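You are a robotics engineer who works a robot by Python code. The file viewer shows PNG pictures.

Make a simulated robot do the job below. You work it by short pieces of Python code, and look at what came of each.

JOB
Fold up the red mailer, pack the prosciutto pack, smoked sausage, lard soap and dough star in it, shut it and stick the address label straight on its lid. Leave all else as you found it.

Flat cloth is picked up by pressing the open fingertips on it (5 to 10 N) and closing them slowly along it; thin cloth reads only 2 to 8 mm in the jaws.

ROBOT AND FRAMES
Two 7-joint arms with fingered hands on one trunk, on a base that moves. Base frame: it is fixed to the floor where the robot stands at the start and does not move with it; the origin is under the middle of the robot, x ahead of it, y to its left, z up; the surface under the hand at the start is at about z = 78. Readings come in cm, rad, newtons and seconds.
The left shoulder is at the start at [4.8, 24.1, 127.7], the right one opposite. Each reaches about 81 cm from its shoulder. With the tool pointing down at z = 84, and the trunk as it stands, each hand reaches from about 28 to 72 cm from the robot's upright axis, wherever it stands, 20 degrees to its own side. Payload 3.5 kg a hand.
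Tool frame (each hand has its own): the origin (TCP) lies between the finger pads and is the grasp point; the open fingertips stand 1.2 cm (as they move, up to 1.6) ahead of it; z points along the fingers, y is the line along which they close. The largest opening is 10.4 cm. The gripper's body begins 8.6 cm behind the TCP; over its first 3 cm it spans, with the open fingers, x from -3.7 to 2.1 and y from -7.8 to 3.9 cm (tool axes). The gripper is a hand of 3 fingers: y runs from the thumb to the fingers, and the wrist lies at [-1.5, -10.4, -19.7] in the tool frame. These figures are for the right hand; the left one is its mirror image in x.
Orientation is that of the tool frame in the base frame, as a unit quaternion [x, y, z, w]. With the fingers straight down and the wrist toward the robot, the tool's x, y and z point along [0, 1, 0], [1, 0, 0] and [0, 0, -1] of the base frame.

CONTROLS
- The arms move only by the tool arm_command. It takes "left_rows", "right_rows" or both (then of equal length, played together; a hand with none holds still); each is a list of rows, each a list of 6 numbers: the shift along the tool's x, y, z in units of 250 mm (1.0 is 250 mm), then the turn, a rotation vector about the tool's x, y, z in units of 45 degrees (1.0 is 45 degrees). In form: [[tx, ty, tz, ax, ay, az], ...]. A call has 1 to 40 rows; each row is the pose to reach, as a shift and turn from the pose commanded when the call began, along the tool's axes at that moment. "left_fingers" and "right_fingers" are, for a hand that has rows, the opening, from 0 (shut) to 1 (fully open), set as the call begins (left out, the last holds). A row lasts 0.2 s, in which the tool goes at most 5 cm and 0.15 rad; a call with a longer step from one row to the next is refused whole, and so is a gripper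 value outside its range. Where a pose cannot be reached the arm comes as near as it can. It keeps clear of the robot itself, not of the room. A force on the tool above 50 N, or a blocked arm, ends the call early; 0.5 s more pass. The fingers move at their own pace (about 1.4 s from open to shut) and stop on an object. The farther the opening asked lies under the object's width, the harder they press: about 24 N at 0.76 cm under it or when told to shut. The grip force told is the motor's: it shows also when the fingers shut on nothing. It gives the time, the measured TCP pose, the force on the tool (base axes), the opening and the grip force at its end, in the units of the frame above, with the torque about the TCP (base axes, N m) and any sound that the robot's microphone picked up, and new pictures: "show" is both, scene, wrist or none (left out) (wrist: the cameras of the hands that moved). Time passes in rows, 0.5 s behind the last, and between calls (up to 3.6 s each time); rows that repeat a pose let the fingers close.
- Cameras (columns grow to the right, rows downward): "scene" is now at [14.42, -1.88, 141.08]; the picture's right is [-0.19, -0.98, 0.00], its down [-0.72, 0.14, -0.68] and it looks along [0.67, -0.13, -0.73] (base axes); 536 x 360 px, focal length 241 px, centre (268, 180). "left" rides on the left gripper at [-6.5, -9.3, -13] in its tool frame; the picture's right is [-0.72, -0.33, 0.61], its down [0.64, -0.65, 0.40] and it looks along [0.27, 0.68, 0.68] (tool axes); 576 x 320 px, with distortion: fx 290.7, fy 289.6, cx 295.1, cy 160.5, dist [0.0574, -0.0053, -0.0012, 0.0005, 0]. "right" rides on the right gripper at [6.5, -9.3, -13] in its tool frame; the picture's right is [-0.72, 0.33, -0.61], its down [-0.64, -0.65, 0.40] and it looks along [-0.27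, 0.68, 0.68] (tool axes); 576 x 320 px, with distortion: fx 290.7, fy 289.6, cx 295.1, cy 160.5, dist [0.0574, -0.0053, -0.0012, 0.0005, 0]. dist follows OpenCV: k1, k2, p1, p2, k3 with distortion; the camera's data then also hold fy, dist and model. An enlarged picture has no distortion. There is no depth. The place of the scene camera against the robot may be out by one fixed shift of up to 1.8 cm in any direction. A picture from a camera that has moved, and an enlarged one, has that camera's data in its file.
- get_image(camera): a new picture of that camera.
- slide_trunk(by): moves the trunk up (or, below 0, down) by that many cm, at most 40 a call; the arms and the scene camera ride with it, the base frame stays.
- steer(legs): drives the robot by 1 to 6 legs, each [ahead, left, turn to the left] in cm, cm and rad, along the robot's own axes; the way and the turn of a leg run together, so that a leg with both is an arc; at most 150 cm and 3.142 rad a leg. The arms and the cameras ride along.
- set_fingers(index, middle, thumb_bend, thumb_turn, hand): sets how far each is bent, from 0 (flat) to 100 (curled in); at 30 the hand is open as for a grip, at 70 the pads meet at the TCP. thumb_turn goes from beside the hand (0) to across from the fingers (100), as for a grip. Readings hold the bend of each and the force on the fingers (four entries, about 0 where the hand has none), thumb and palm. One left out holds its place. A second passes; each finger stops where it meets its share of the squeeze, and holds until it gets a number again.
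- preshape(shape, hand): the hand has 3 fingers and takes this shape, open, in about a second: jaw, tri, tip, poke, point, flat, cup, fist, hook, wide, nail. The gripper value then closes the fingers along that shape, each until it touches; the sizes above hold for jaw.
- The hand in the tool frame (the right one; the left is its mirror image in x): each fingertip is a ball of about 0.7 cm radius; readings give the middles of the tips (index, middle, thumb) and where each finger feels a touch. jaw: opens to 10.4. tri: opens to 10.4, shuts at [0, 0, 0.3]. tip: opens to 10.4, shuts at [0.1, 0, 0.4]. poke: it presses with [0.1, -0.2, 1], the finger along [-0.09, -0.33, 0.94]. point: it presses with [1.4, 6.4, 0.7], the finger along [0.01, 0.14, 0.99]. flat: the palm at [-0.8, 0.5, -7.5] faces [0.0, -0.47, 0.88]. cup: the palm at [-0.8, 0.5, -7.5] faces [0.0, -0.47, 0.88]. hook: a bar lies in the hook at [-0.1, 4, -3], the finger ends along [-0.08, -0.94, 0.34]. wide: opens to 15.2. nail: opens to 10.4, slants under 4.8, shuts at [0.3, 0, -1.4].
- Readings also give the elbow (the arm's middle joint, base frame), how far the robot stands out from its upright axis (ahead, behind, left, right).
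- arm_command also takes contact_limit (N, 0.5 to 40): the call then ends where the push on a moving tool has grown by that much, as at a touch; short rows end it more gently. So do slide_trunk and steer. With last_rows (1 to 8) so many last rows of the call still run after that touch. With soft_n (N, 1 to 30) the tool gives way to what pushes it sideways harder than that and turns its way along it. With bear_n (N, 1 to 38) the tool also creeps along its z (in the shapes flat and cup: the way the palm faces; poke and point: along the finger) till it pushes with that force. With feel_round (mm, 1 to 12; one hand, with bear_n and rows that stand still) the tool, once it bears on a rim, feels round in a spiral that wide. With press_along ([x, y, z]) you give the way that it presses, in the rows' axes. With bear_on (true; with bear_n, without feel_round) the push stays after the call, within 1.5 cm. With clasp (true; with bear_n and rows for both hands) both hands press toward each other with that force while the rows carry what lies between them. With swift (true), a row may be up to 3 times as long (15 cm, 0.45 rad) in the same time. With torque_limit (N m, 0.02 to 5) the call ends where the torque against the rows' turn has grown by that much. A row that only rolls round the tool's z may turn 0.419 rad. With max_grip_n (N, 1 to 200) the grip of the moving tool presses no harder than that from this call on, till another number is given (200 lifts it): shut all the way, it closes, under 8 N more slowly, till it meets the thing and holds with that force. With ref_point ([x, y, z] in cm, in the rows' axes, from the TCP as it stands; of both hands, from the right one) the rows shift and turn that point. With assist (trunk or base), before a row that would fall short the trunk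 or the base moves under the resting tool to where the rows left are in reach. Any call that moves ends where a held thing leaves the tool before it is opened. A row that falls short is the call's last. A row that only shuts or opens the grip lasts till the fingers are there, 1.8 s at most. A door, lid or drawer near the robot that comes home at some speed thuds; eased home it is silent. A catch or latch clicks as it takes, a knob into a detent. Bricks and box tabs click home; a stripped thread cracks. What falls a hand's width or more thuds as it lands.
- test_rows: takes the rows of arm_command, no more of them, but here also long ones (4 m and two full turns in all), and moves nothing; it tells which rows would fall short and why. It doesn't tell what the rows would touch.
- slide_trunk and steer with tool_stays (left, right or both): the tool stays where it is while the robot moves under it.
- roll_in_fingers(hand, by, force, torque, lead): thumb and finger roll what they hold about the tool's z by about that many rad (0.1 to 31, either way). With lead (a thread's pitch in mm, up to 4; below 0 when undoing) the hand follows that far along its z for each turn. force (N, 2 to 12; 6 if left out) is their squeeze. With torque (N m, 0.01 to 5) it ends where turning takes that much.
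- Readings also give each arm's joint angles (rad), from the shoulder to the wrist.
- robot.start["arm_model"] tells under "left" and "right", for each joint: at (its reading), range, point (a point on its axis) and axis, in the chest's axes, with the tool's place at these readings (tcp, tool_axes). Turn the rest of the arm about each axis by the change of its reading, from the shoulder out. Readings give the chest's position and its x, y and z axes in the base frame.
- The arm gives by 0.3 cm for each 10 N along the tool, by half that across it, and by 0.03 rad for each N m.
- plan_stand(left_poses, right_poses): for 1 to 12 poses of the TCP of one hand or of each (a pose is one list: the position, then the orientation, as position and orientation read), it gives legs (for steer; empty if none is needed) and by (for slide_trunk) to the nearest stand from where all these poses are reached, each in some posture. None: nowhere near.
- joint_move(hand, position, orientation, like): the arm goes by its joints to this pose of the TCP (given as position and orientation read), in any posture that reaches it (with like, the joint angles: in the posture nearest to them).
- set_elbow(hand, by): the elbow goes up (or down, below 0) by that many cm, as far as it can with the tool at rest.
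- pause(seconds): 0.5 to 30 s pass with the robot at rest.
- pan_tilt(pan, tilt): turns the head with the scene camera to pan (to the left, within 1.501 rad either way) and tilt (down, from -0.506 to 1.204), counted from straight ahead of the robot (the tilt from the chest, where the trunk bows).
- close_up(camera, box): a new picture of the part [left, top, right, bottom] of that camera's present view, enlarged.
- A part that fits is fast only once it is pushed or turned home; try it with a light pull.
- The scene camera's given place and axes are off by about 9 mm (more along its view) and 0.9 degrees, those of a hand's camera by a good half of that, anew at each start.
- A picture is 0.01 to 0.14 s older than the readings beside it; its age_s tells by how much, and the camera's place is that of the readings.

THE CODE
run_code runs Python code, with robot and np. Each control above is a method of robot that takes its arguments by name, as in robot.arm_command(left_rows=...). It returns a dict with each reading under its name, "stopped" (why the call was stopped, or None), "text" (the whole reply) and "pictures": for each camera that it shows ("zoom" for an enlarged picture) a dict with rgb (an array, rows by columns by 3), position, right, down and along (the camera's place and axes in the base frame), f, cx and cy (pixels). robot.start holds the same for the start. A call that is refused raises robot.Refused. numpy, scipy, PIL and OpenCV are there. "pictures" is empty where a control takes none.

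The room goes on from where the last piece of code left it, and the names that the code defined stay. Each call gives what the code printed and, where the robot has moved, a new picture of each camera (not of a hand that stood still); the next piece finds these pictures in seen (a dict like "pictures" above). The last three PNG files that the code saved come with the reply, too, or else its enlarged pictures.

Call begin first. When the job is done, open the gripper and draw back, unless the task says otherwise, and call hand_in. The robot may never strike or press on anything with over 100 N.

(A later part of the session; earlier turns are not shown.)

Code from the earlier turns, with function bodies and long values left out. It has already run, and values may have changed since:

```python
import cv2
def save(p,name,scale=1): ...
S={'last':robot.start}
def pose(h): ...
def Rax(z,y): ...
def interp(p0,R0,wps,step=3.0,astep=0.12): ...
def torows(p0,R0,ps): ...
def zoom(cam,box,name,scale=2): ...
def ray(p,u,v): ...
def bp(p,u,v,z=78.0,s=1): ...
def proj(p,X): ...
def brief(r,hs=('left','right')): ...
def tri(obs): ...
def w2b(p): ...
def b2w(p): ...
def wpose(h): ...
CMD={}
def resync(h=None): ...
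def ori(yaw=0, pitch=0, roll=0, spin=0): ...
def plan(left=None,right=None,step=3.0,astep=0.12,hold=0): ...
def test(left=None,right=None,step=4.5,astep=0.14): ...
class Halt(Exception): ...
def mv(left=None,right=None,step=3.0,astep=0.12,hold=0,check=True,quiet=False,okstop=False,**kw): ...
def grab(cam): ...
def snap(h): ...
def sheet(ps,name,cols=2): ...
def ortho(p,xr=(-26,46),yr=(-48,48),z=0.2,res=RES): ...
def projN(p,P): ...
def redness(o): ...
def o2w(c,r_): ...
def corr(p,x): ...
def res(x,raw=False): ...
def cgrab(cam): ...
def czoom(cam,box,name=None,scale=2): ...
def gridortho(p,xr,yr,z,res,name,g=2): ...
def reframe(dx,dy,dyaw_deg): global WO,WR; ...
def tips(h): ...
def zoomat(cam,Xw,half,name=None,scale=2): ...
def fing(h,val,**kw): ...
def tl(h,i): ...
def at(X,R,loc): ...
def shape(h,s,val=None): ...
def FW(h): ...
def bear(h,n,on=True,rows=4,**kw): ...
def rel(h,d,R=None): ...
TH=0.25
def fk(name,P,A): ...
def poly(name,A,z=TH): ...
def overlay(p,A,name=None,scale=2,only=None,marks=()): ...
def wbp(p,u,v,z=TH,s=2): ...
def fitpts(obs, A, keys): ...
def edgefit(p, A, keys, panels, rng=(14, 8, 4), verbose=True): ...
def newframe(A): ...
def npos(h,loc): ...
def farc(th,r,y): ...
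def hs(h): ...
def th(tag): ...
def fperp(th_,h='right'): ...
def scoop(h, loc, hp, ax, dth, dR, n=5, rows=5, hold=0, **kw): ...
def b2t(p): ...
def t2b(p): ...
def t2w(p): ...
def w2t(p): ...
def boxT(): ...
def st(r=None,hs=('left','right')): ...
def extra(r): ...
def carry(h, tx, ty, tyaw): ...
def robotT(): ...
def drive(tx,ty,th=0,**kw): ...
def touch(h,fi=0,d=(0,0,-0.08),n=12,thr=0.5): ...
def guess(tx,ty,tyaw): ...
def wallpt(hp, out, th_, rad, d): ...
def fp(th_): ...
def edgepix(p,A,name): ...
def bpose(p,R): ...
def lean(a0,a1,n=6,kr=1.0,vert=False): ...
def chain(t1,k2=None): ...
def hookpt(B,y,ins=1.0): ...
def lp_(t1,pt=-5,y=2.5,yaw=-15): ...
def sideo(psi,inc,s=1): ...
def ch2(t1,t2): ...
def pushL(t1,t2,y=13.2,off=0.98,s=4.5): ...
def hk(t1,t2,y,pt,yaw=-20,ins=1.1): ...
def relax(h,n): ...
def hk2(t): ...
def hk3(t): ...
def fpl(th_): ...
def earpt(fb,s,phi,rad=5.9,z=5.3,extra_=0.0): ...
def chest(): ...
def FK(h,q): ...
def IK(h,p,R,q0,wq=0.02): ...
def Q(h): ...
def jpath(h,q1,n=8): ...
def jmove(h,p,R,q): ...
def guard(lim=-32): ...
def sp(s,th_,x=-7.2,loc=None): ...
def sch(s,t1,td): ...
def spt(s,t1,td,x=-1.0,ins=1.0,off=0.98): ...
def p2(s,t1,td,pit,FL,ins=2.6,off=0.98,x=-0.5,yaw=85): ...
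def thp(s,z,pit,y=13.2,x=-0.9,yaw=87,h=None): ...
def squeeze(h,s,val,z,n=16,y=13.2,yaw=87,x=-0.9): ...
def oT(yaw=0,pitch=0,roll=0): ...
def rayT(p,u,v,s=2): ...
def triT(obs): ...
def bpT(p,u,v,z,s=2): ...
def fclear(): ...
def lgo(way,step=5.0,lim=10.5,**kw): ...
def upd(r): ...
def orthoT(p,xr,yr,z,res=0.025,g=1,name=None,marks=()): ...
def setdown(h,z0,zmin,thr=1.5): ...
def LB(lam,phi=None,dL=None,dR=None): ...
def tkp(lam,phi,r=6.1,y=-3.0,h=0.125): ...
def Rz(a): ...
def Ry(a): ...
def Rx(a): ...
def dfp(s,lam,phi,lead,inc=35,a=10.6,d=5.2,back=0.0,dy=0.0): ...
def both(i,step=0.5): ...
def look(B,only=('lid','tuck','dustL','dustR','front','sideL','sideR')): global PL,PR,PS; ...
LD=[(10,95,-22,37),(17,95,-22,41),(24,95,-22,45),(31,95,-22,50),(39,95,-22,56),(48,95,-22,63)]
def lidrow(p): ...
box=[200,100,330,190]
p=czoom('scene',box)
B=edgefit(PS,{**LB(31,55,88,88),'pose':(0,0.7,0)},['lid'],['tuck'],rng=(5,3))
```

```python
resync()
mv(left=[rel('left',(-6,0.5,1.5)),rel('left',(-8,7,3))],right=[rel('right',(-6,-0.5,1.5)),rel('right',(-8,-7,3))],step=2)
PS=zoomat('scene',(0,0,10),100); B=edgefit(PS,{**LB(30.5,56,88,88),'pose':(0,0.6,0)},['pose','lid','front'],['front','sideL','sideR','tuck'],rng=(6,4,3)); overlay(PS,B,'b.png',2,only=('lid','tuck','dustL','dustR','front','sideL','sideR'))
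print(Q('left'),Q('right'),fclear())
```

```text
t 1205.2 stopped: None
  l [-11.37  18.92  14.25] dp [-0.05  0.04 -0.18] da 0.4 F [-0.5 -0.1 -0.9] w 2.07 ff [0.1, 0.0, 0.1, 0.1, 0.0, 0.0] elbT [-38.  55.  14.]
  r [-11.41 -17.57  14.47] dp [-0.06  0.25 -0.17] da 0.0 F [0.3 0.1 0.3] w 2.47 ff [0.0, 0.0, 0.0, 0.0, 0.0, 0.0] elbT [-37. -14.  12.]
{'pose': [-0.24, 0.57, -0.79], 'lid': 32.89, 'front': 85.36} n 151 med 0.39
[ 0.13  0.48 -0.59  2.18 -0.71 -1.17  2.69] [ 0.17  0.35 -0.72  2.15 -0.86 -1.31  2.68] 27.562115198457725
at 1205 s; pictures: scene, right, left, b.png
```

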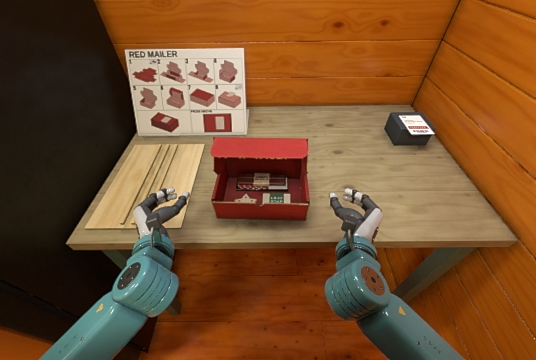

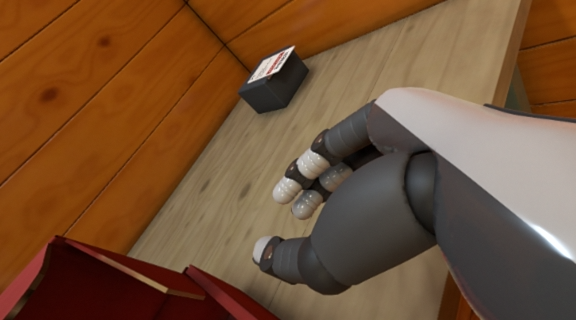

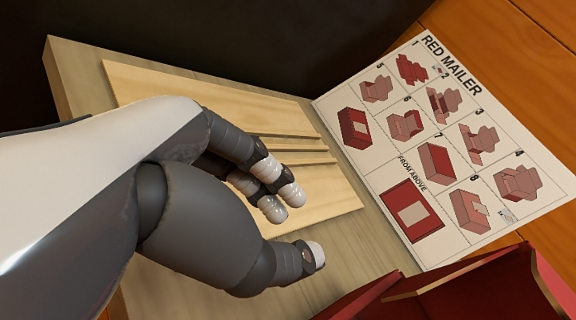

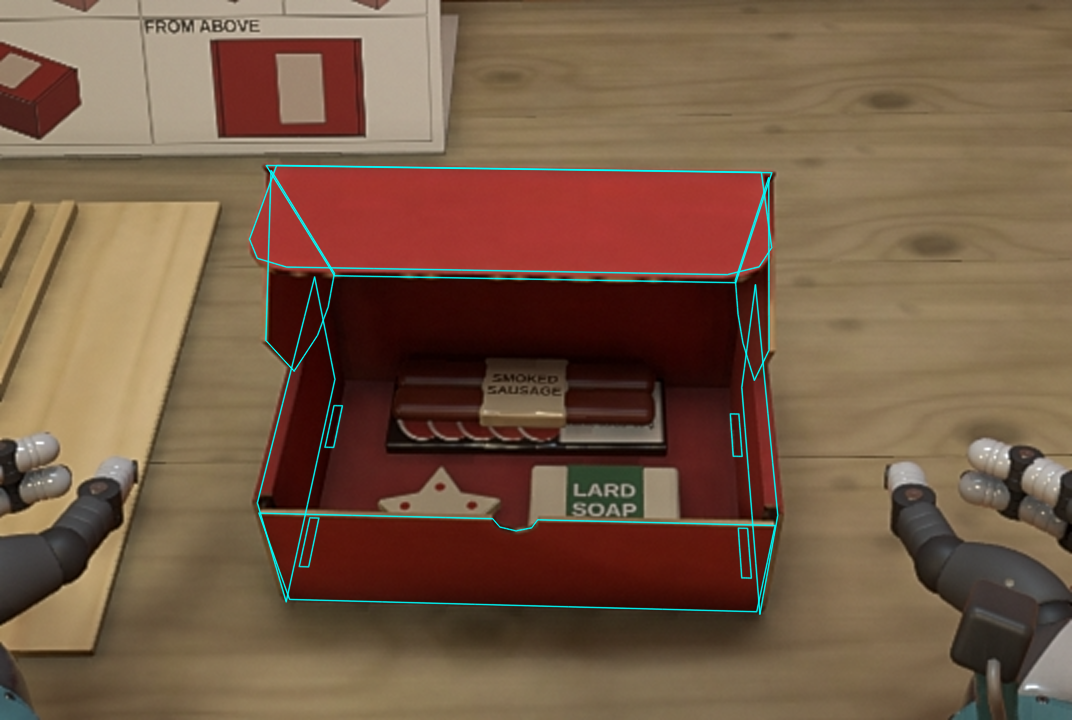

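```python
A=newframe(B); resync()
Rb=Rz(-18)*sideo(90,40,1); FLo=np.array([0.25,5.3,0.35])
blk=at((9.35,10.2,4.6),Rb,FLo)
wayL=[((-4,22,14),Rz(25)*sideo(90,35,1)),(blk[0]+[1,7,6],Rb),(blk[0]+[1,0.5,0.3],Rb)]
def lgrip(lam,phi,r=5.3,D=7.74,y=0.0):
    T_=tkp(lam,phi,r,y,TH-0.25-0.65); l=np.radians(lam); u=np.array([-np.sin(l),0,np.cos(l)]); n=np.array([np.cos(l),0,np.sin(l)])
    F0=fk('lid',[(31.25,y,-0.65)],LB(lam))[0]; dn=(F0-T_)@n; yv=(dn*n-np.sqrt(D*D-dn*dn)*u)/D
    pit=np.degrees(np.arctan2(yv[2],yv[0])); return at(T_,ori(0,pit),(0,-D/2,0.33)),pit,(F0-(T_+yv*D))@u
CL=[(35,75),(42,80),(49,87),(55,94),(60,99),(64,99),(68,98)]
for k in CL: w,p_,s_=lgrip(*k); print(k,w[0].round(1),round(p_),round(s_,1))
WC=[lgrip(*k)[0] for k in CL]
wayR=[((-8,-16,22),ori(10,25,30)),((-2,-8,27),ori(5,5)),(WC[0][0]+[0.9,0,5.5],WC[0][1])]
print(test(left=wayL)); print(test(right=wayR+WC))
```

```text
(35, 75) [-1.8  0.  19.6] -7 3.0
(42, 80) [-3.  0. 18.] 2 3.2
(49, 87) [-3.7  0.  16.1] 11 3.6
(55, 94) [-4.1  0.  14.5] 18 4.2
(60, 99) [-4.2  0.  13.1] 23 4.6
(64, 99) [-4.5  0.  12.2] 27 4.6
(68, 98) [-4.8  0.  11.4] 31 4.5
left hand would fall short: row 13, 14, 15 (row 13: the arm is stretched; short by 1.6 cm and 0.122 rad; the last pose is in reach with the trunk moved by -15.0 cm; with assist the robot looks for a place from which the rows are in reach)
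every row is in reach
at 1205 s; pictures: scene
```

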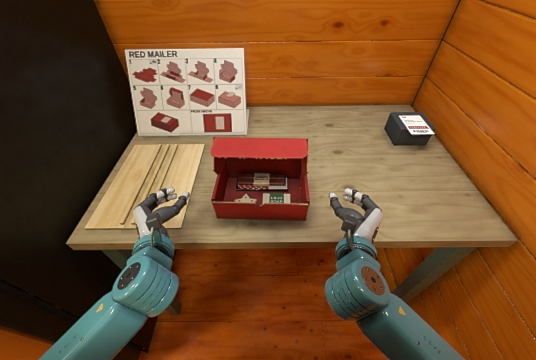

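```python
drive(-42,18.6)
lgo(wayL[:2],step=3,lim=10,left_fingers=0.9); lgo(wayL[2:],step=2,lim=10); print(tips('left').round(2))
mv(right=wayR,right_fingers=0.6); hs('right'); print(Q('right'))
look(A,only=('lid','tuck','dustL','dustR','front','sideL','sideR','back'))
```

```text
t 1206.4 stopped: None
  l [-6.22 18.36 14.2 ] dp [0. 0. 0.] da 0.0 F [ 0.4 -0.2 -0.6] w 2.07 ff [0.1, 0.1, 0.1, 0.1, 0.1, 0.0] elbT [-32.  55.  13.]
  r [ -5.9  -18.15  14.63] dp [0. 0. 0.] da 0.0 F [ 0.1 -0.9  0.5] w 2.47 ff [0.1, 0.0, 0.1, 0.0, 0.0, 0.0] elbT [-32. -14.  12.]
robot (array([-41.62,  19.  ]), np.float64(0.07422754586033105))
t 1209.7 stopped: None
  l [-4.01 22.1  14.12] dp [-0.01  0.1   0.12] da 0.3 F [-0.2  0.1 -0.3] w 9.23 ff [0.0, 0.1, 0.0, 0.0, 0.1, 0.0] elbT [-26.  70.  31.]
Traceback (most recent call last):
  File "code178", line 2, in <module>
    lgo(wayL[:2],step=3,lim=10,left_fingers=0.9); lgo(wayL[2:],step=2,lim=10); print(tips('left').round(2))
    ~~~^^^^^^^^^^^^^^^^^^^^^^^^^^^^^^^^^^^^^^^^^
  File "code138", line 10, in lgo
    if c<lim and c<c0: st(r,('left',)); raise Halt('elbow %.1f'%c)
                                        ^^^^^^^^^^^^^^^^^^^^^^^^^^
Halt: elbow 8.5
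at 1210 s; pictures: scene, right, left
```

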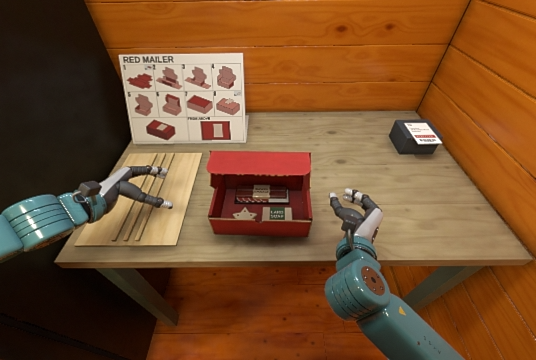

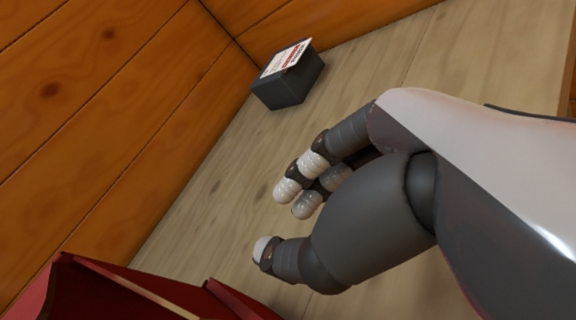

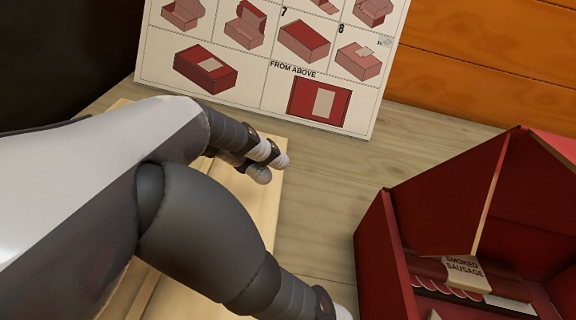

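```python
SH=czoom('left',[255,50,385,135],'a.png',2); SH2=czoom('left',[150,25,410,110],'b.png',2)
r=upd(robot.set_elbow(hand='left',by=-10)); resync('left'); print(b2t(r['left_elbow']),fclear(),Q('left'))
```

```text
[-29.64  64.5   21.12] 13.056979478499777 [ 0.24  0.85 -0.24  1.98  0.82 -0.66  1.23]
at 1211 s; pictures: scene, a.png, b.png
```

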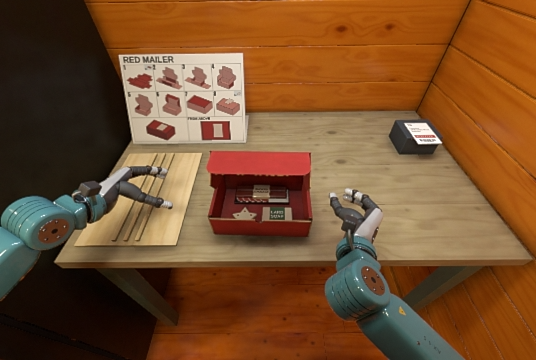

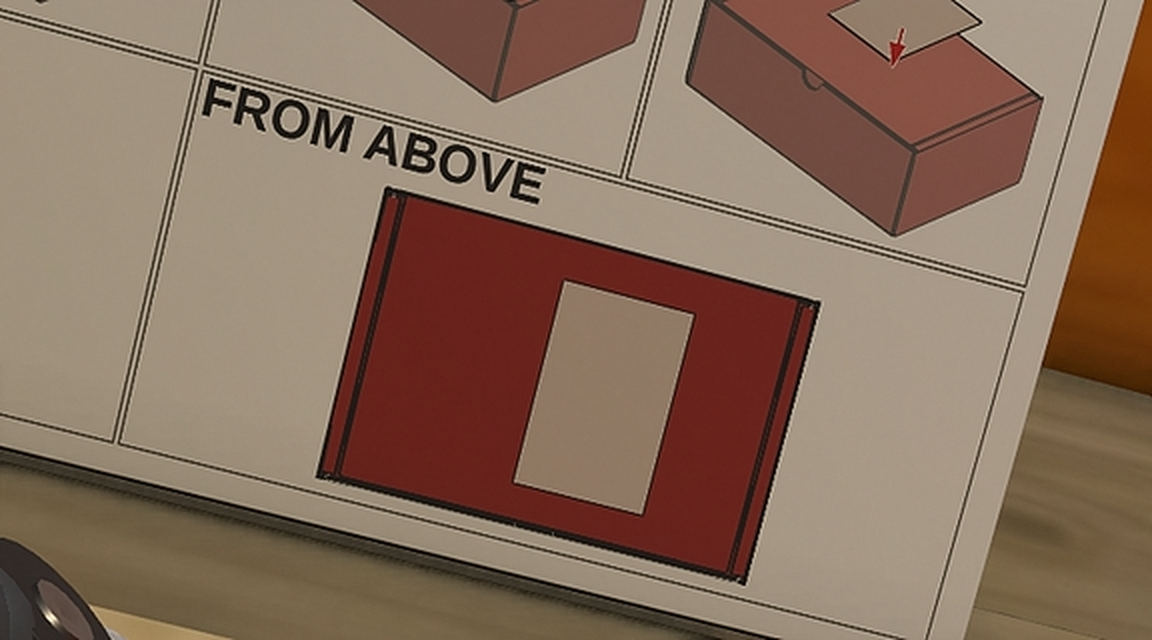

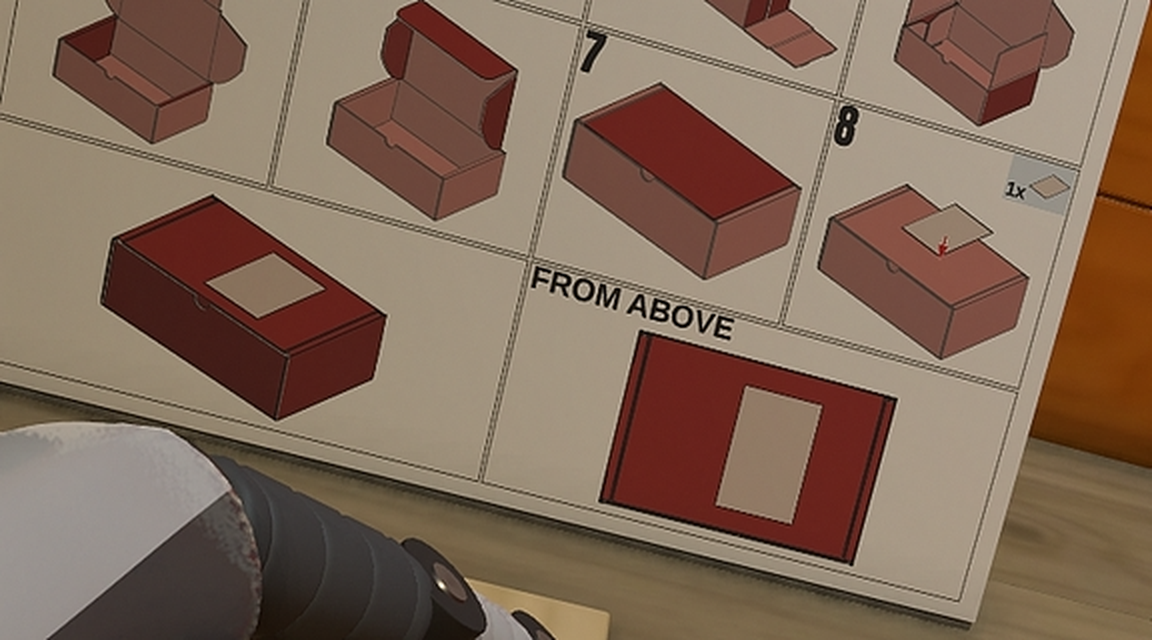

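```python
Hm=cv2.getPerspectiveTransform(np.float32([(386,186),(820,302),(745,584),(317,477)]),np.float32([(8.15,12.5),(8.15,-12.5),(-8.15,-12.5),(-8.15,12.5)]))
LC=cv2.perspectiveTransform(np.float32([[(565,280),(695,315),(643,515),(513,482)]]),Hm)[0]; print(LC.round(2),LC.mean(0))
lgo([((3,18.5,11),CMD['left'][1]),((5.5,16.5,8.5),Rb)],step=2.5,lim=9.5)
lgo([(blk[0]+[1,0.5,0.3],Rb)],step=2,lim=9.5); print(tips('left').round(2))
```

```text
[[ 5.73  1.72]
 [ 5.7  -5.83]
 [-5.77 -5.81]
 [-5.76  1.8 ]] [-0.03 -2.03]
t 1217.5 stopped: None
  l [ 5.4  16.34  8.45] dp [-0.1  -0.16 -0.05] da 0.3 F [ 0.4 -0.2  0.3] w 9.23 ff [0.1, 0.0, 0.0, 0.0, 0.0, 0.1] elbT [-10.  52.  26.]
  T [21.1 36.6  8.5] [ 1.09  0.38 -0.58  0.58  1.73 -1.17 -0.4 ] clear [14, 14, 15, 16, 13, 16, 18]
t 1219.3 stopped: None
  l [ 5.25 12.43  5.13] dp [-0.09 -0.01 -0.19] da 0.3 F [0.1 0.2 1.1] w 9.23 ff [0.0, 0.0, 0.0, 0.0, 0.1, 0.0] elbT [-10.  50.  25.]
  T [20.8 32.7  5.1] [ 1.05  0.3  -0.58  0.54  1.71 -1.09 -0.44] clear [20, 21, 22]
[[10.19 10.1   5.32]
 [10.46 11.15  4.11]
 [-0.02 13.97  4.86]]
at 1219 s; pictures: scene, left
```

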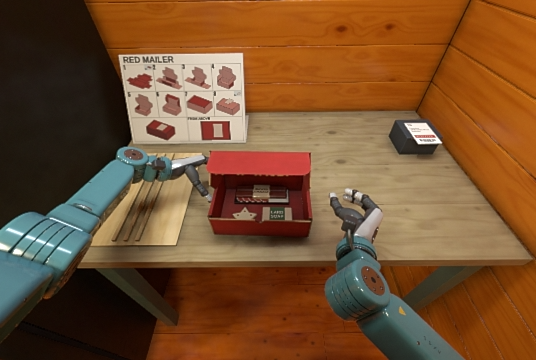

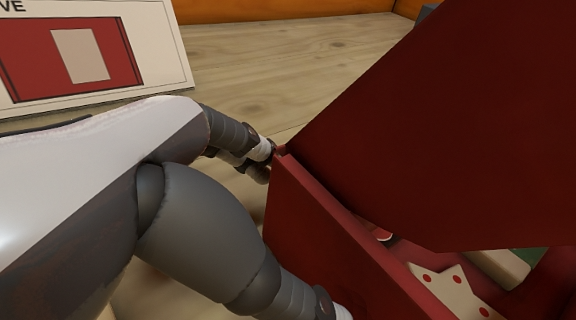

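```python
r=mv(left=[rel('left',(-1.0,-0.1,0))],step=0.4,quiet=True); print(tips('left').round(2),r['left_finger forces'])
mv(right=wayR,right_fingers=0.6); hs('right'); print(Q('right'),tips('right').round(1))
look(A,only=('lid','tuck','dustL','dustR','front','sideL','sideR','back'))
```

```text
[[ 9.19  9.88  5.41]
 [ 9.45 10.93  4.21]
 [-1.03 13.73  4.96]] [0.8, 0.0, 0.0, 0.0, 0.0, 0.0]
t 1225.0 stopped: None
  r [-0.85 -0.06 25.02] dp [ 0.07 -0.06 -0.1 ] da 0.1 F [-1.1 -0.7 -0.1] w 6.1 ff [0.0, 0.1, 0.0, 0.1, 0.0, 0.0] elbT [-5. -5. 38.]
jaw [46.0, 47.0, 48.0, 100.0] [[0.53, 3.74, 0.34], [-1.1, 3.84, 0.3], [-0.04, -4.03, 0.31]] 6.1 [0.0, 0.1, 0.0, 0.1, 0.0, 0.0]
[ 1.59  0.09 -1.23  1.4   0.88 -1.7   1.2 ] [[ 2.8  0.5 24.2]
 [ 2.9 -1.2 24.2]
 [-4.9 -0.1 25.2]]
at 1225 s; pictures: scene, right, left, a.png, b.png
```

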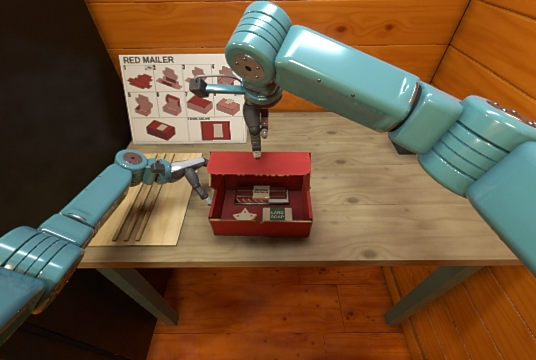

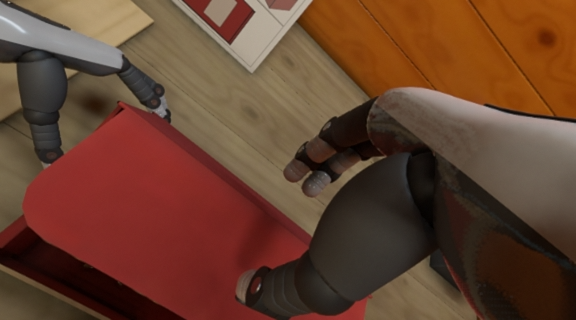

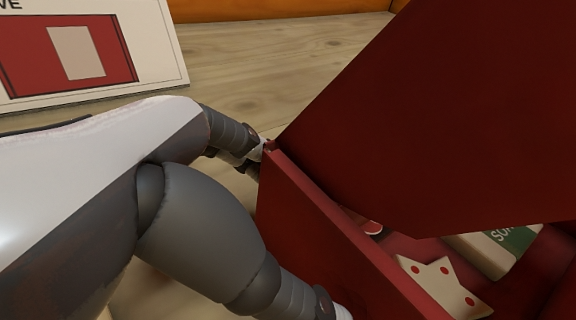

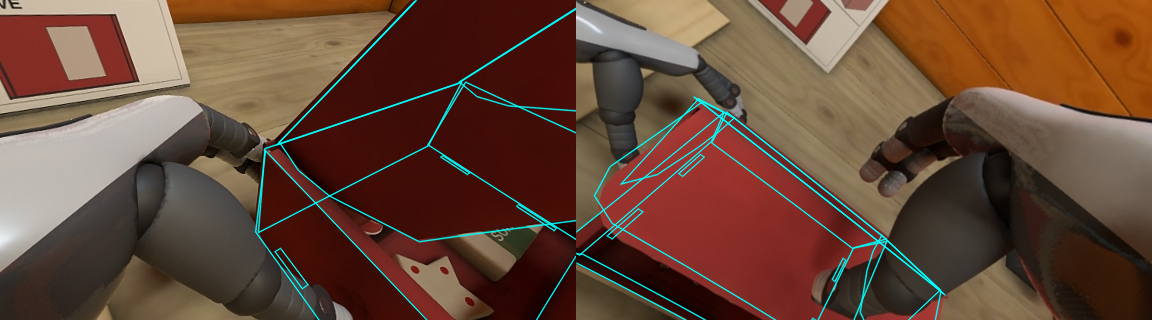

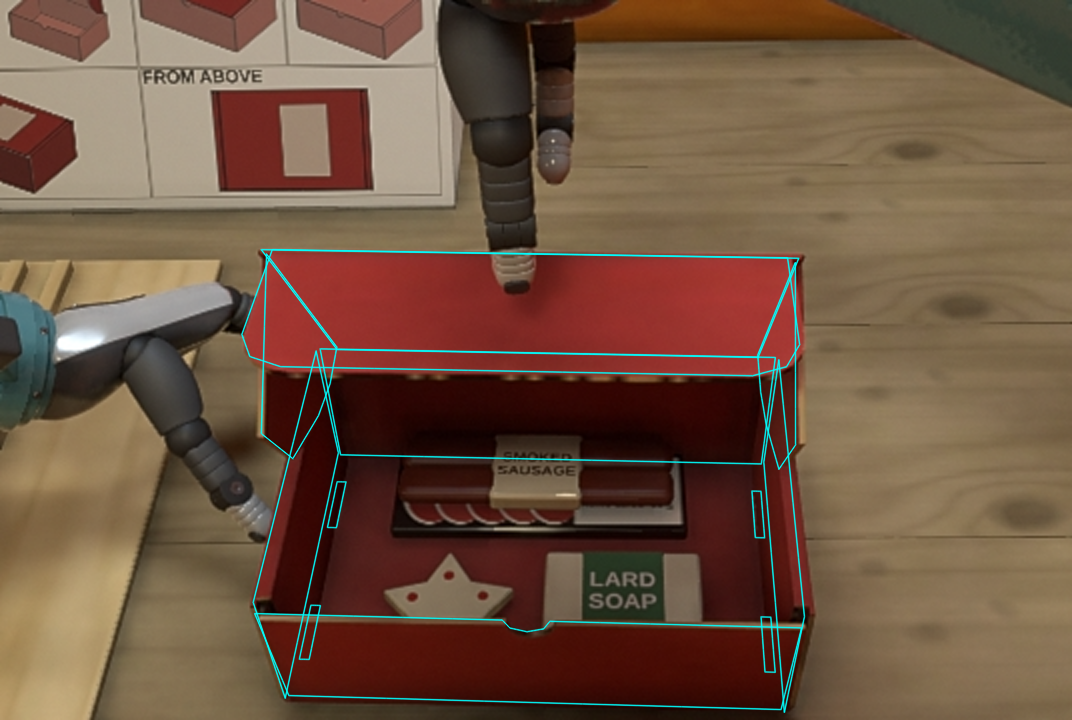

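```python
r=mv(right=[(WC[0][0]+[0.6,0,1.5],WC[0][1])],step=0.7,quiet=True); print(FW('right').round(1),r['right_finger forces'])
for k,w in list(zip(CL,WC))[:5]:
    r=mv(right=[w],step=0.5,astep=0.06,quiet=True); print(k,FW('right').round(1),r['right_finger forces'],'L',r['left_finger forces'])
print(tips('right').round(2),r['right_touch'])
look(LB(60,99,90,90),only=('lid','tuck','dustL','dustR','front','sideL','sideR'))
```

```text
[-0.5 -0.2  2. ] [0.0, 0.0, 0.1, 0.0, 1.0, 0.0]
(35, 75) [-0.5  0.5  1.7] [0.3, 0.0, 0.0, 0.0, 1.6, 0.1] L [0.1, 0.0, 0.0, 0.0, 0.1, 0.0]
(42, 80) [ 0.3 -0.5  1.8] [0.9, 0.4, 0.0, 0.0, 2.0, 0.1] L [0.1, 0.1, 0.1, 0.0, 0.1, 0.0]
(49, 87) [-0.9 -0.3  2.8] [0.0, 0.0, 0.0, 0.0, 2.4, 0.0] L [0.1, 0.0, 0.1, 0.0, 0.0, 0.0]
t 1232.4 stopped: stopped in row 4 (right hand): the held thing left the tool; the commanded pose is now the measured one
  r [-4.06 -0.2  15.37] dp [0. 0. 0.] da 0.0 F [-1.9 -0.6  1.2] w 6.3 ff [0.0, 0.0, 0.0, 0.0, 2.1, 0.0] elbT [-6. -8. 31.]
Traceback (most recent call last):
  File "code182", line 3, in <module>
    r=mv(right=[w],step=0.5,astep=0.06,quiet=True); print(k,FW('right').round(1),r['right_finger forces'],'L',r['left_finger forces'])
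  File "code12", line 64, in mv
    if bad and not okstop: raise Halt('stopped')
                           ^^^^^^^^^^^^^^^^^^^^^
Halt: stopped
at 1232 s; pictures: scene, right
```

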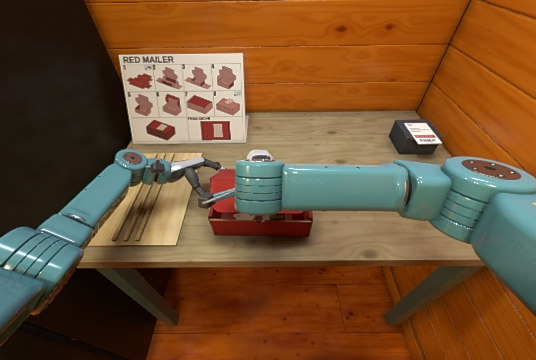

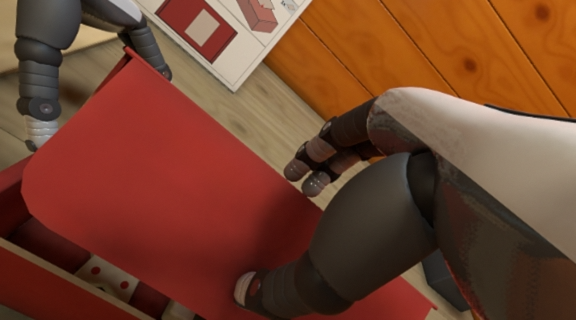

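```python
print(tips('right').round(2),S['last']['right_touch'])
PR=cgrab('right'); PL=cgrab('left'); save(PR,'a.png',2)
ims=[overlay(PR,LB(l,f,90,90),None,1,only=('lid','tuck','front')) for l,f in [(53,90),(57,78)]]+[overlay(PL,LB(l,f,90,90),None,1,only=('lid','tuck','dustL')) for l,f in [(53,90),(57,78)]]
sheet(ims,'b.png',2)
```

```text
[[-0.21  0.38 15.87]
 [-0.32 -1.37 15.98]
 [-7.97 -0.28 14.08]] [None, None, [0.02, -3.78, 0.75]]
at 1232 s; pictures: a.png, b.png
```

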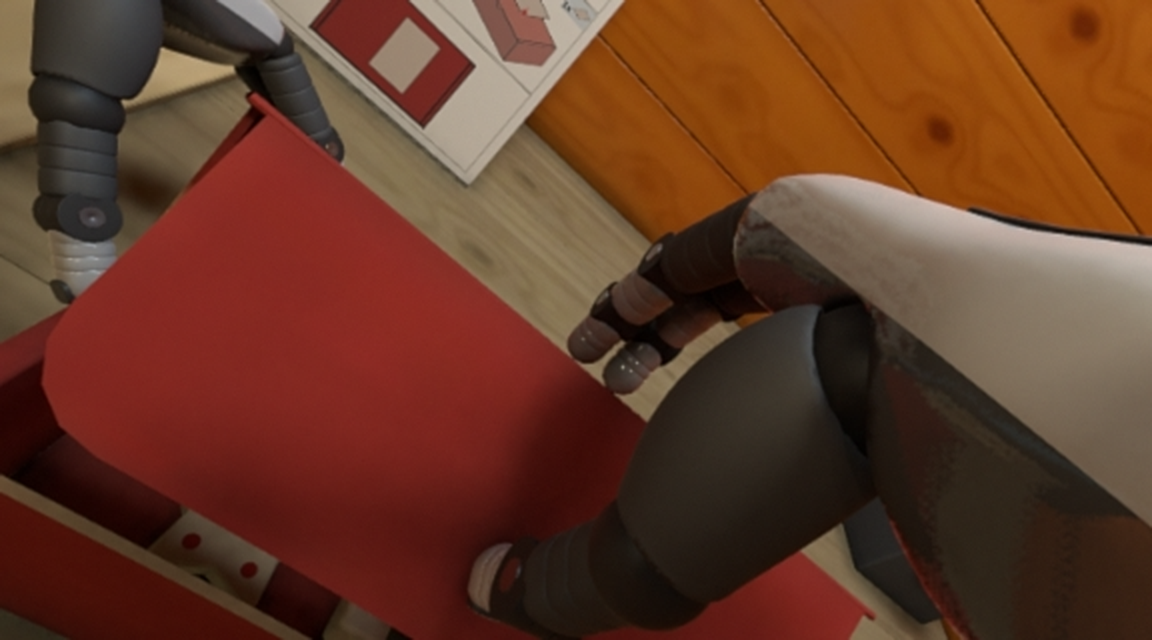

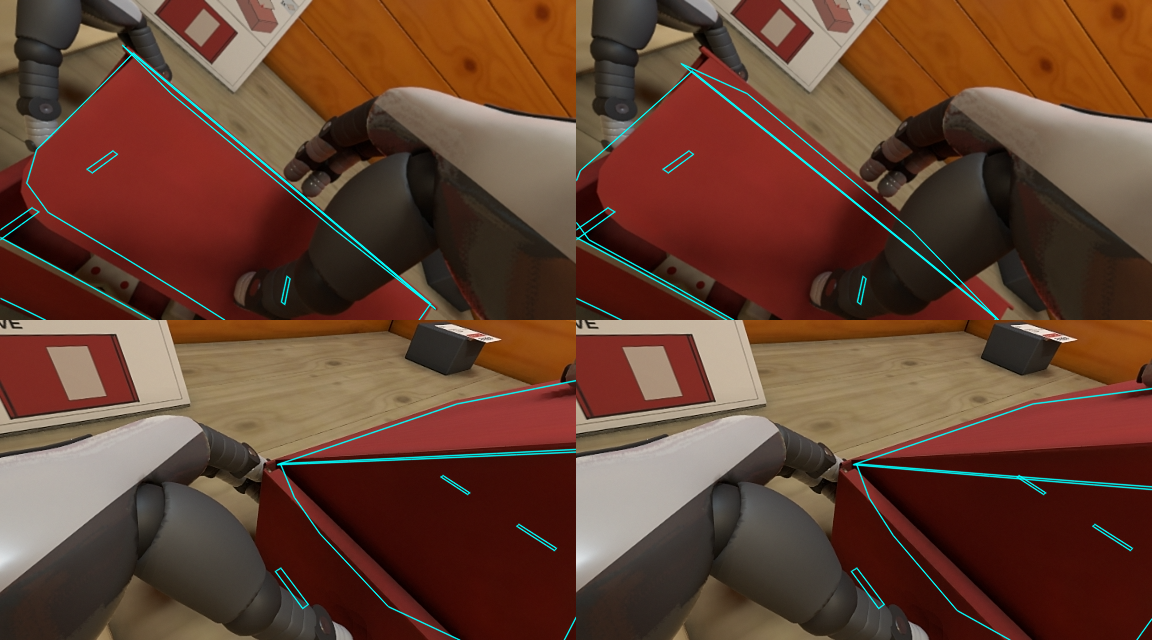

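```python
def go(w,step=0.5):
    for k in range(4):
        r=mv(right=[w],step=step,astep=0.06,quiet=True,okstop=True,check=False)
        if not r['stopped']: return r
        if 'left the tool' not in r['stopped']: raise Halt(r['stopped'])
    return r
for k in [(55,94),(59,99)]:
    r=go(lgrip(*k)[0]); print(k,FW('right').round(1),r['right_finger forces'],'L',r['left_finger forces'])
print(tips('right').round(2))
PR=cgrab('right'); save(PR,'a.png',2); overlay(PR,LB(59,99,90,90),'b.png',2,only=('lid','tuck','front'))
```

```text
(55, 94) [-1.7 -1.2  1.6] [0.0, 0.0, 0.1, 0.0, 2.8, 0.1] L [0.3, 0.1, 0.0, 0.1, 0.1, 0.0]
(59, 99) [-2.3 -1.2  1.9] [0.0, 0.0, 0.0, 0.0, 2.9, 0.1] L [0.5, 0.0, 0.0, 0.0, 0.0, 0.1]
[[-0.39  0.75 14.21]
 [-0.49 -1.   14.32]
 [-7.65  0.09 11.38]]
at 1234 s; pictures: scene, right, a.png, b.png
```

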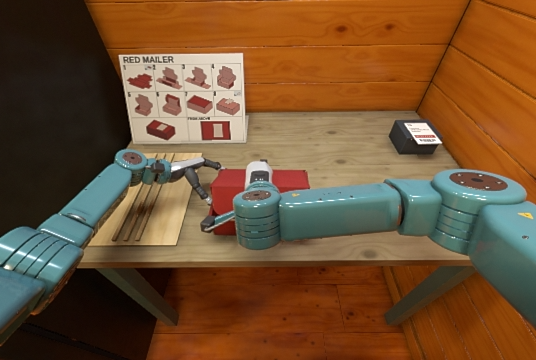

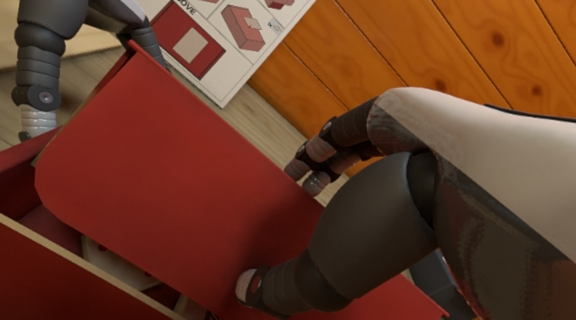

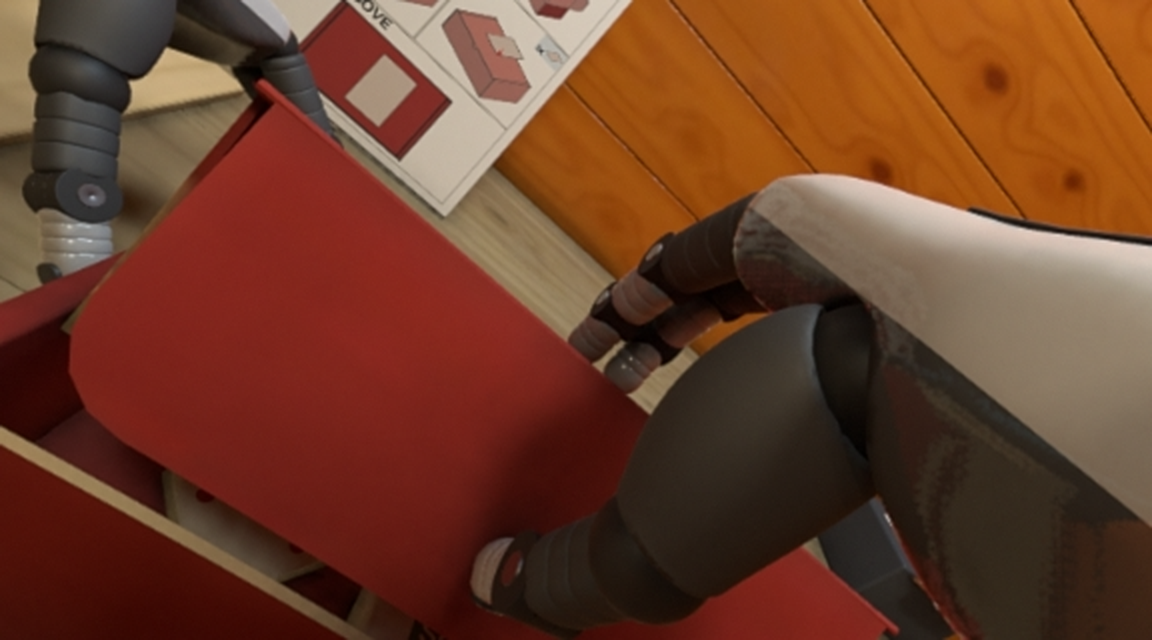

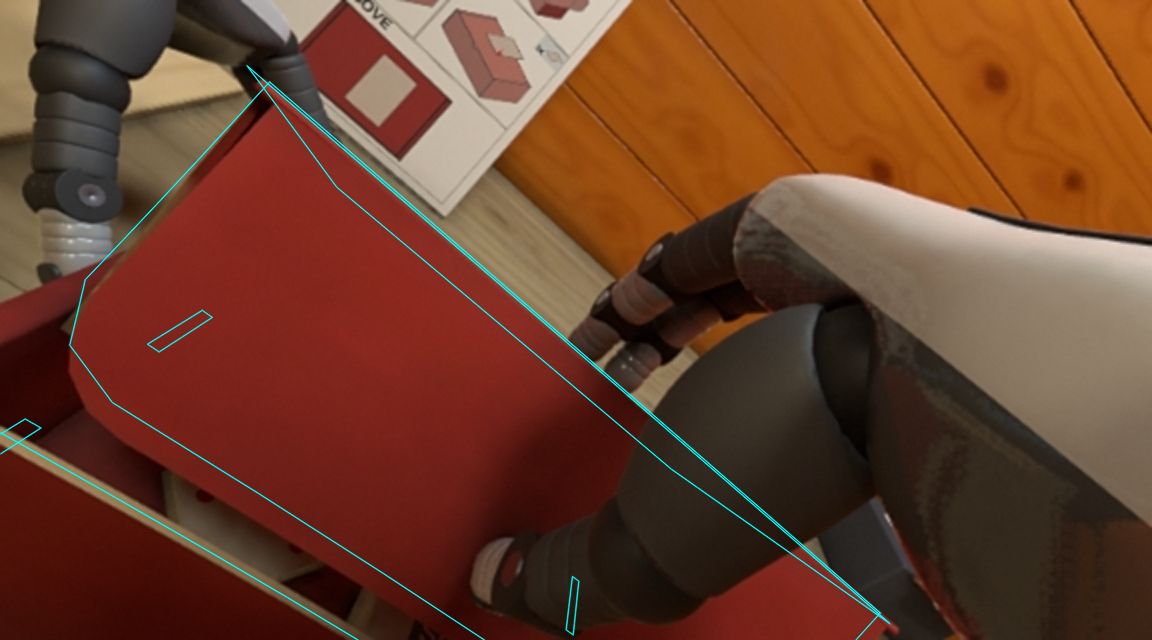

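```python
for k in [(61,101),(63,101),(65,101),(67,100)]:
    r=go(lgrip(*k)[0],0.3); print(k,FW('right').round(1),r['right_finger forces'],'L',r['left_finger forces'],tips('right')[2].round(2))
    if FW('right')[2]>7: break
PR=cgrab('right'); save(PR,'a.png',2)
```

```text
(61, 101) [-2.6 -1.   2. ] [0.0, 0.1, 0.0, 0.0, 3.1, 0.0] L [1.9, 0.0, 0.0, 0.1, 0.0, 0.0] [-7.68  0.11 10.76]
(63, 101) [-2.1 -0.9  1.5] [0.1, 0.0, 0.1, 0.0, 2.4, 0.0] L [2.6, 0.0, 0.0, 0.0, 0.0, 0.0] [-7.75  0.05 10.24]
(65, 101) [-2.  -1.3  1. ] [0.1, 0.0, 0.0, 0.0, 2.7, 0.0] L [1.1, 0.1, 0.0, 0.0, 0.1, 0.0] [-7.75  0.13  9.75]
(67, 100) [-3.  -1.   1.5] [0.0, 0.1, 0.0, 0.0, 2.8, 0.1] L [3.6, 0.0, 0.0, 0.0, 0.0, 0.1] [-7.77  0.07  9.06]
at 1238 s; pictures: scene, right, a.png
```

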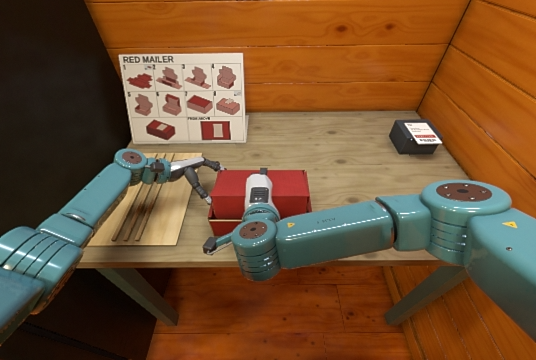

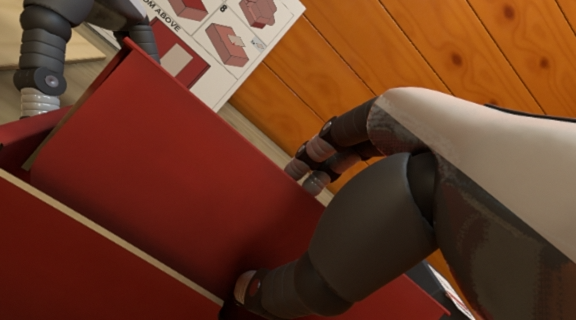

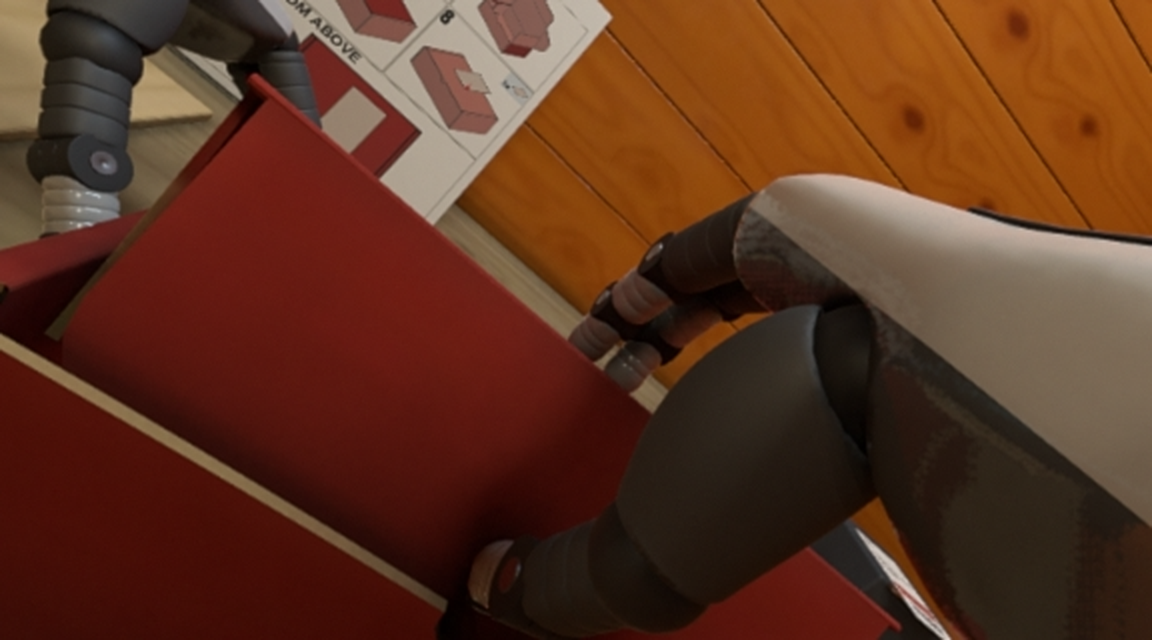

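```python
FRl=(tl('right',0)+tl('right',1))/2
def lidf(lam,pit,s=4.4,y=-0.25): return at(fk('lid',[(31.25-s,y,-0.6)],LB(lam))[0],ori(0,pit),FRl)
for k in [(69,28),(72,20),(77,12),(82,5),(86,0),(89,-3)]:
    r=go(lidf(*k),0.4); print(k,FW('right').round(1),r['right_finger forces'],'L',r['left_finger forces'],tips('right').round(2).tolist())
    if FW('right')[2]>14: break
PR=cgrab('right'); save(PR,'a.png',2)
```

```text
(69, 28) [-0.7 -0.6  1.1] [0.8, 0.9, 0.0, 0.1, 1.4, 0.1] L [0.0, 0.1, 0.1, 0.0, 0.0, 0.0] [[-1.34, 0.59, 12.92], [-1.36, -1.03, 12.95], [-8.23, 0.1, 9.24]]
(72, 20) [2.3 0.5 2.1] [0.7, 2.5, 0.0, 0.0, 0.1, 0.0] L [0.1, 0.1, 0.1, 0.1, 0.0, 0.1] [[-1.67, 0.86, 12.41], [-1.5, -0.93, 12.37], [-8.98, 0.23, 9.84]]
(77, 12) [ 0.7 -0.6  2.7] [0.1, 3.1, 0.0, 0.1, 0.0, 0.0] L [0.1, 0.0, 0.1, 0.0, 0.0, 0.1] [[-2.04, 0.71, 11.39], [-2.07, -0.98, 11.32], [-9.64, 0.06, 9.9]]
(82, 5) [ 0.4 -0.9  2.9] [0.0, 2.6, 0.0, 0.0, 0.1, 0.1] L [0.0, 0.1, 0.0, 0.1, 0.0, 0.0] [[-2.42, 0.72, 10.53], [-2.54, -0.96, 10.49], [-10.14, 0.06, 9.98]]
(86, 0) [ 0.5 -0.4  1.6] [0.1, 1.6, 0.0, 0.0, 0.0, 0.1] L [0.1, 0.0, 0.0, 0.1, 0.1, 0.0] [[-2.44, 0.83, 9.79], [-2.57, -0.85, 9.76], [-10.18, 0.17, 9.91]]
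(89, -3) [ 0.2 -0.5  3. ] [0.0, 2.1, 0.1, 0.0, 0.1, 0.1] L [0.0, 0.1, 0.1, 0.0, 0.0, 0.0] [[-2.57, 0.86, 9.18], [-2.46, -0.84, 9.12], [-10.29, 0.2, 9.71]]
at 1243 s; pictures: scene, right, a.png
```

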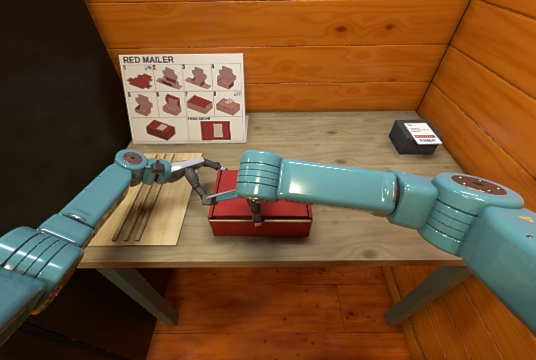

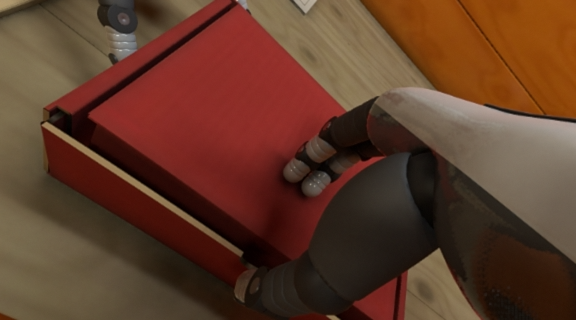

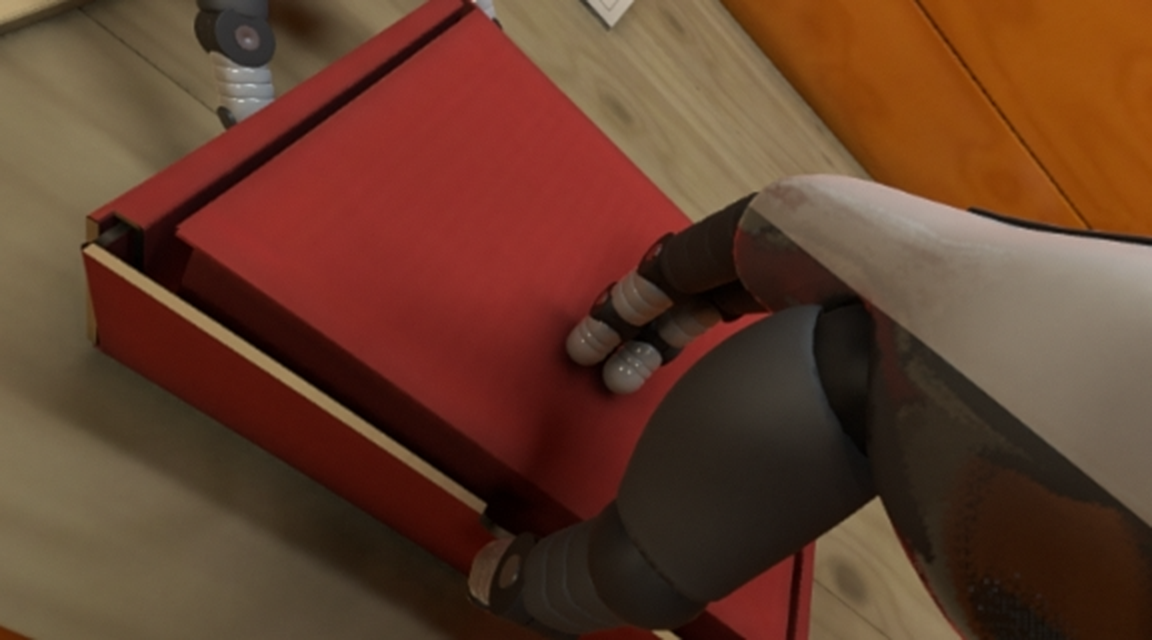

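```python
for k in range(12):
    r=go(rel('right',(0,0,-0.1)),0.4); f=sum(r['right_finger forces'][:2]); print(tips('right')[:2,2].round(2),FW('right').round(1),r['right_finger forces'])
    if f>6.5: break
upd(robot.pause(seconds=3))
for k in range(5):
    r=go(rel('right',(0,0,0.2)),0.4); print('up',tips('right')[:2,2].round(2),r['right_finger forces'])
mv(right=[rel('right',(0,0,3)),((-8,-16,15),ori(20,20))],quiet=True)
PR=cgrab('right'); PS=zoomat('scene',(0,0,6),70); save(PS,'a.png',2); overlay(PR,LB(90,85,90,90),'b.png',2,only=('lid','front','spineR','spineL'))
```

```text
[9.14 9.08] [0.7 0.2 2.8] [0.0, 2.5, 0.0, 0.0, 0.1, 0.1]
[9.01 8.94] [-0.4  0.5  2.8] [0.2, 2.5, 0.1, 0.0, 0.1, 0.0]
[9.07 9.  ] [1.1 0.1 2.2] [0.5, 1.7, 0.0, 0.0, 0.0, 0.0]
[9.04 8.97] [ 0.5 -0.4  2.7] [0.0, 3.5, 0.1, 0.0, 0.0, 0.0]
[8.86 8.91] [-0.3  0.3  5. ] [2.3, 1.6, 0.0, 0.0, 0.0, 0.0]
[8.87 8.88] [-0.6 -0.6  6.7] [0.3, 6.2, 0.0, 0.0, 0.0, 0.0]
[8.86 8.87] [-0.5 -1.1  8.4] [0.6, 7.5, 0.0, 0.0, 0.0, 0.0]
up [8.86 8.82] [0.8, 5.6, 0.1, 0.0, 0.0, 0.0]
up [8.97 8.94] [0.1, 3.2, 0.1, 0.1, 0.0, 0.1]
up [8.97 8.89] [0.0, 0.2, 0.1, 0.2, 0.1, 0.0]
up [9.19 9.22] [0.0, 0.0, 0.0, 0.0, 0.0, 0.0]
up [9.61 9.64] [0.0, 0.0, 0.0, 0.1, 0.0, 0.0]
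at 1255 s; pictures: scene, right, a.png, b.png
```

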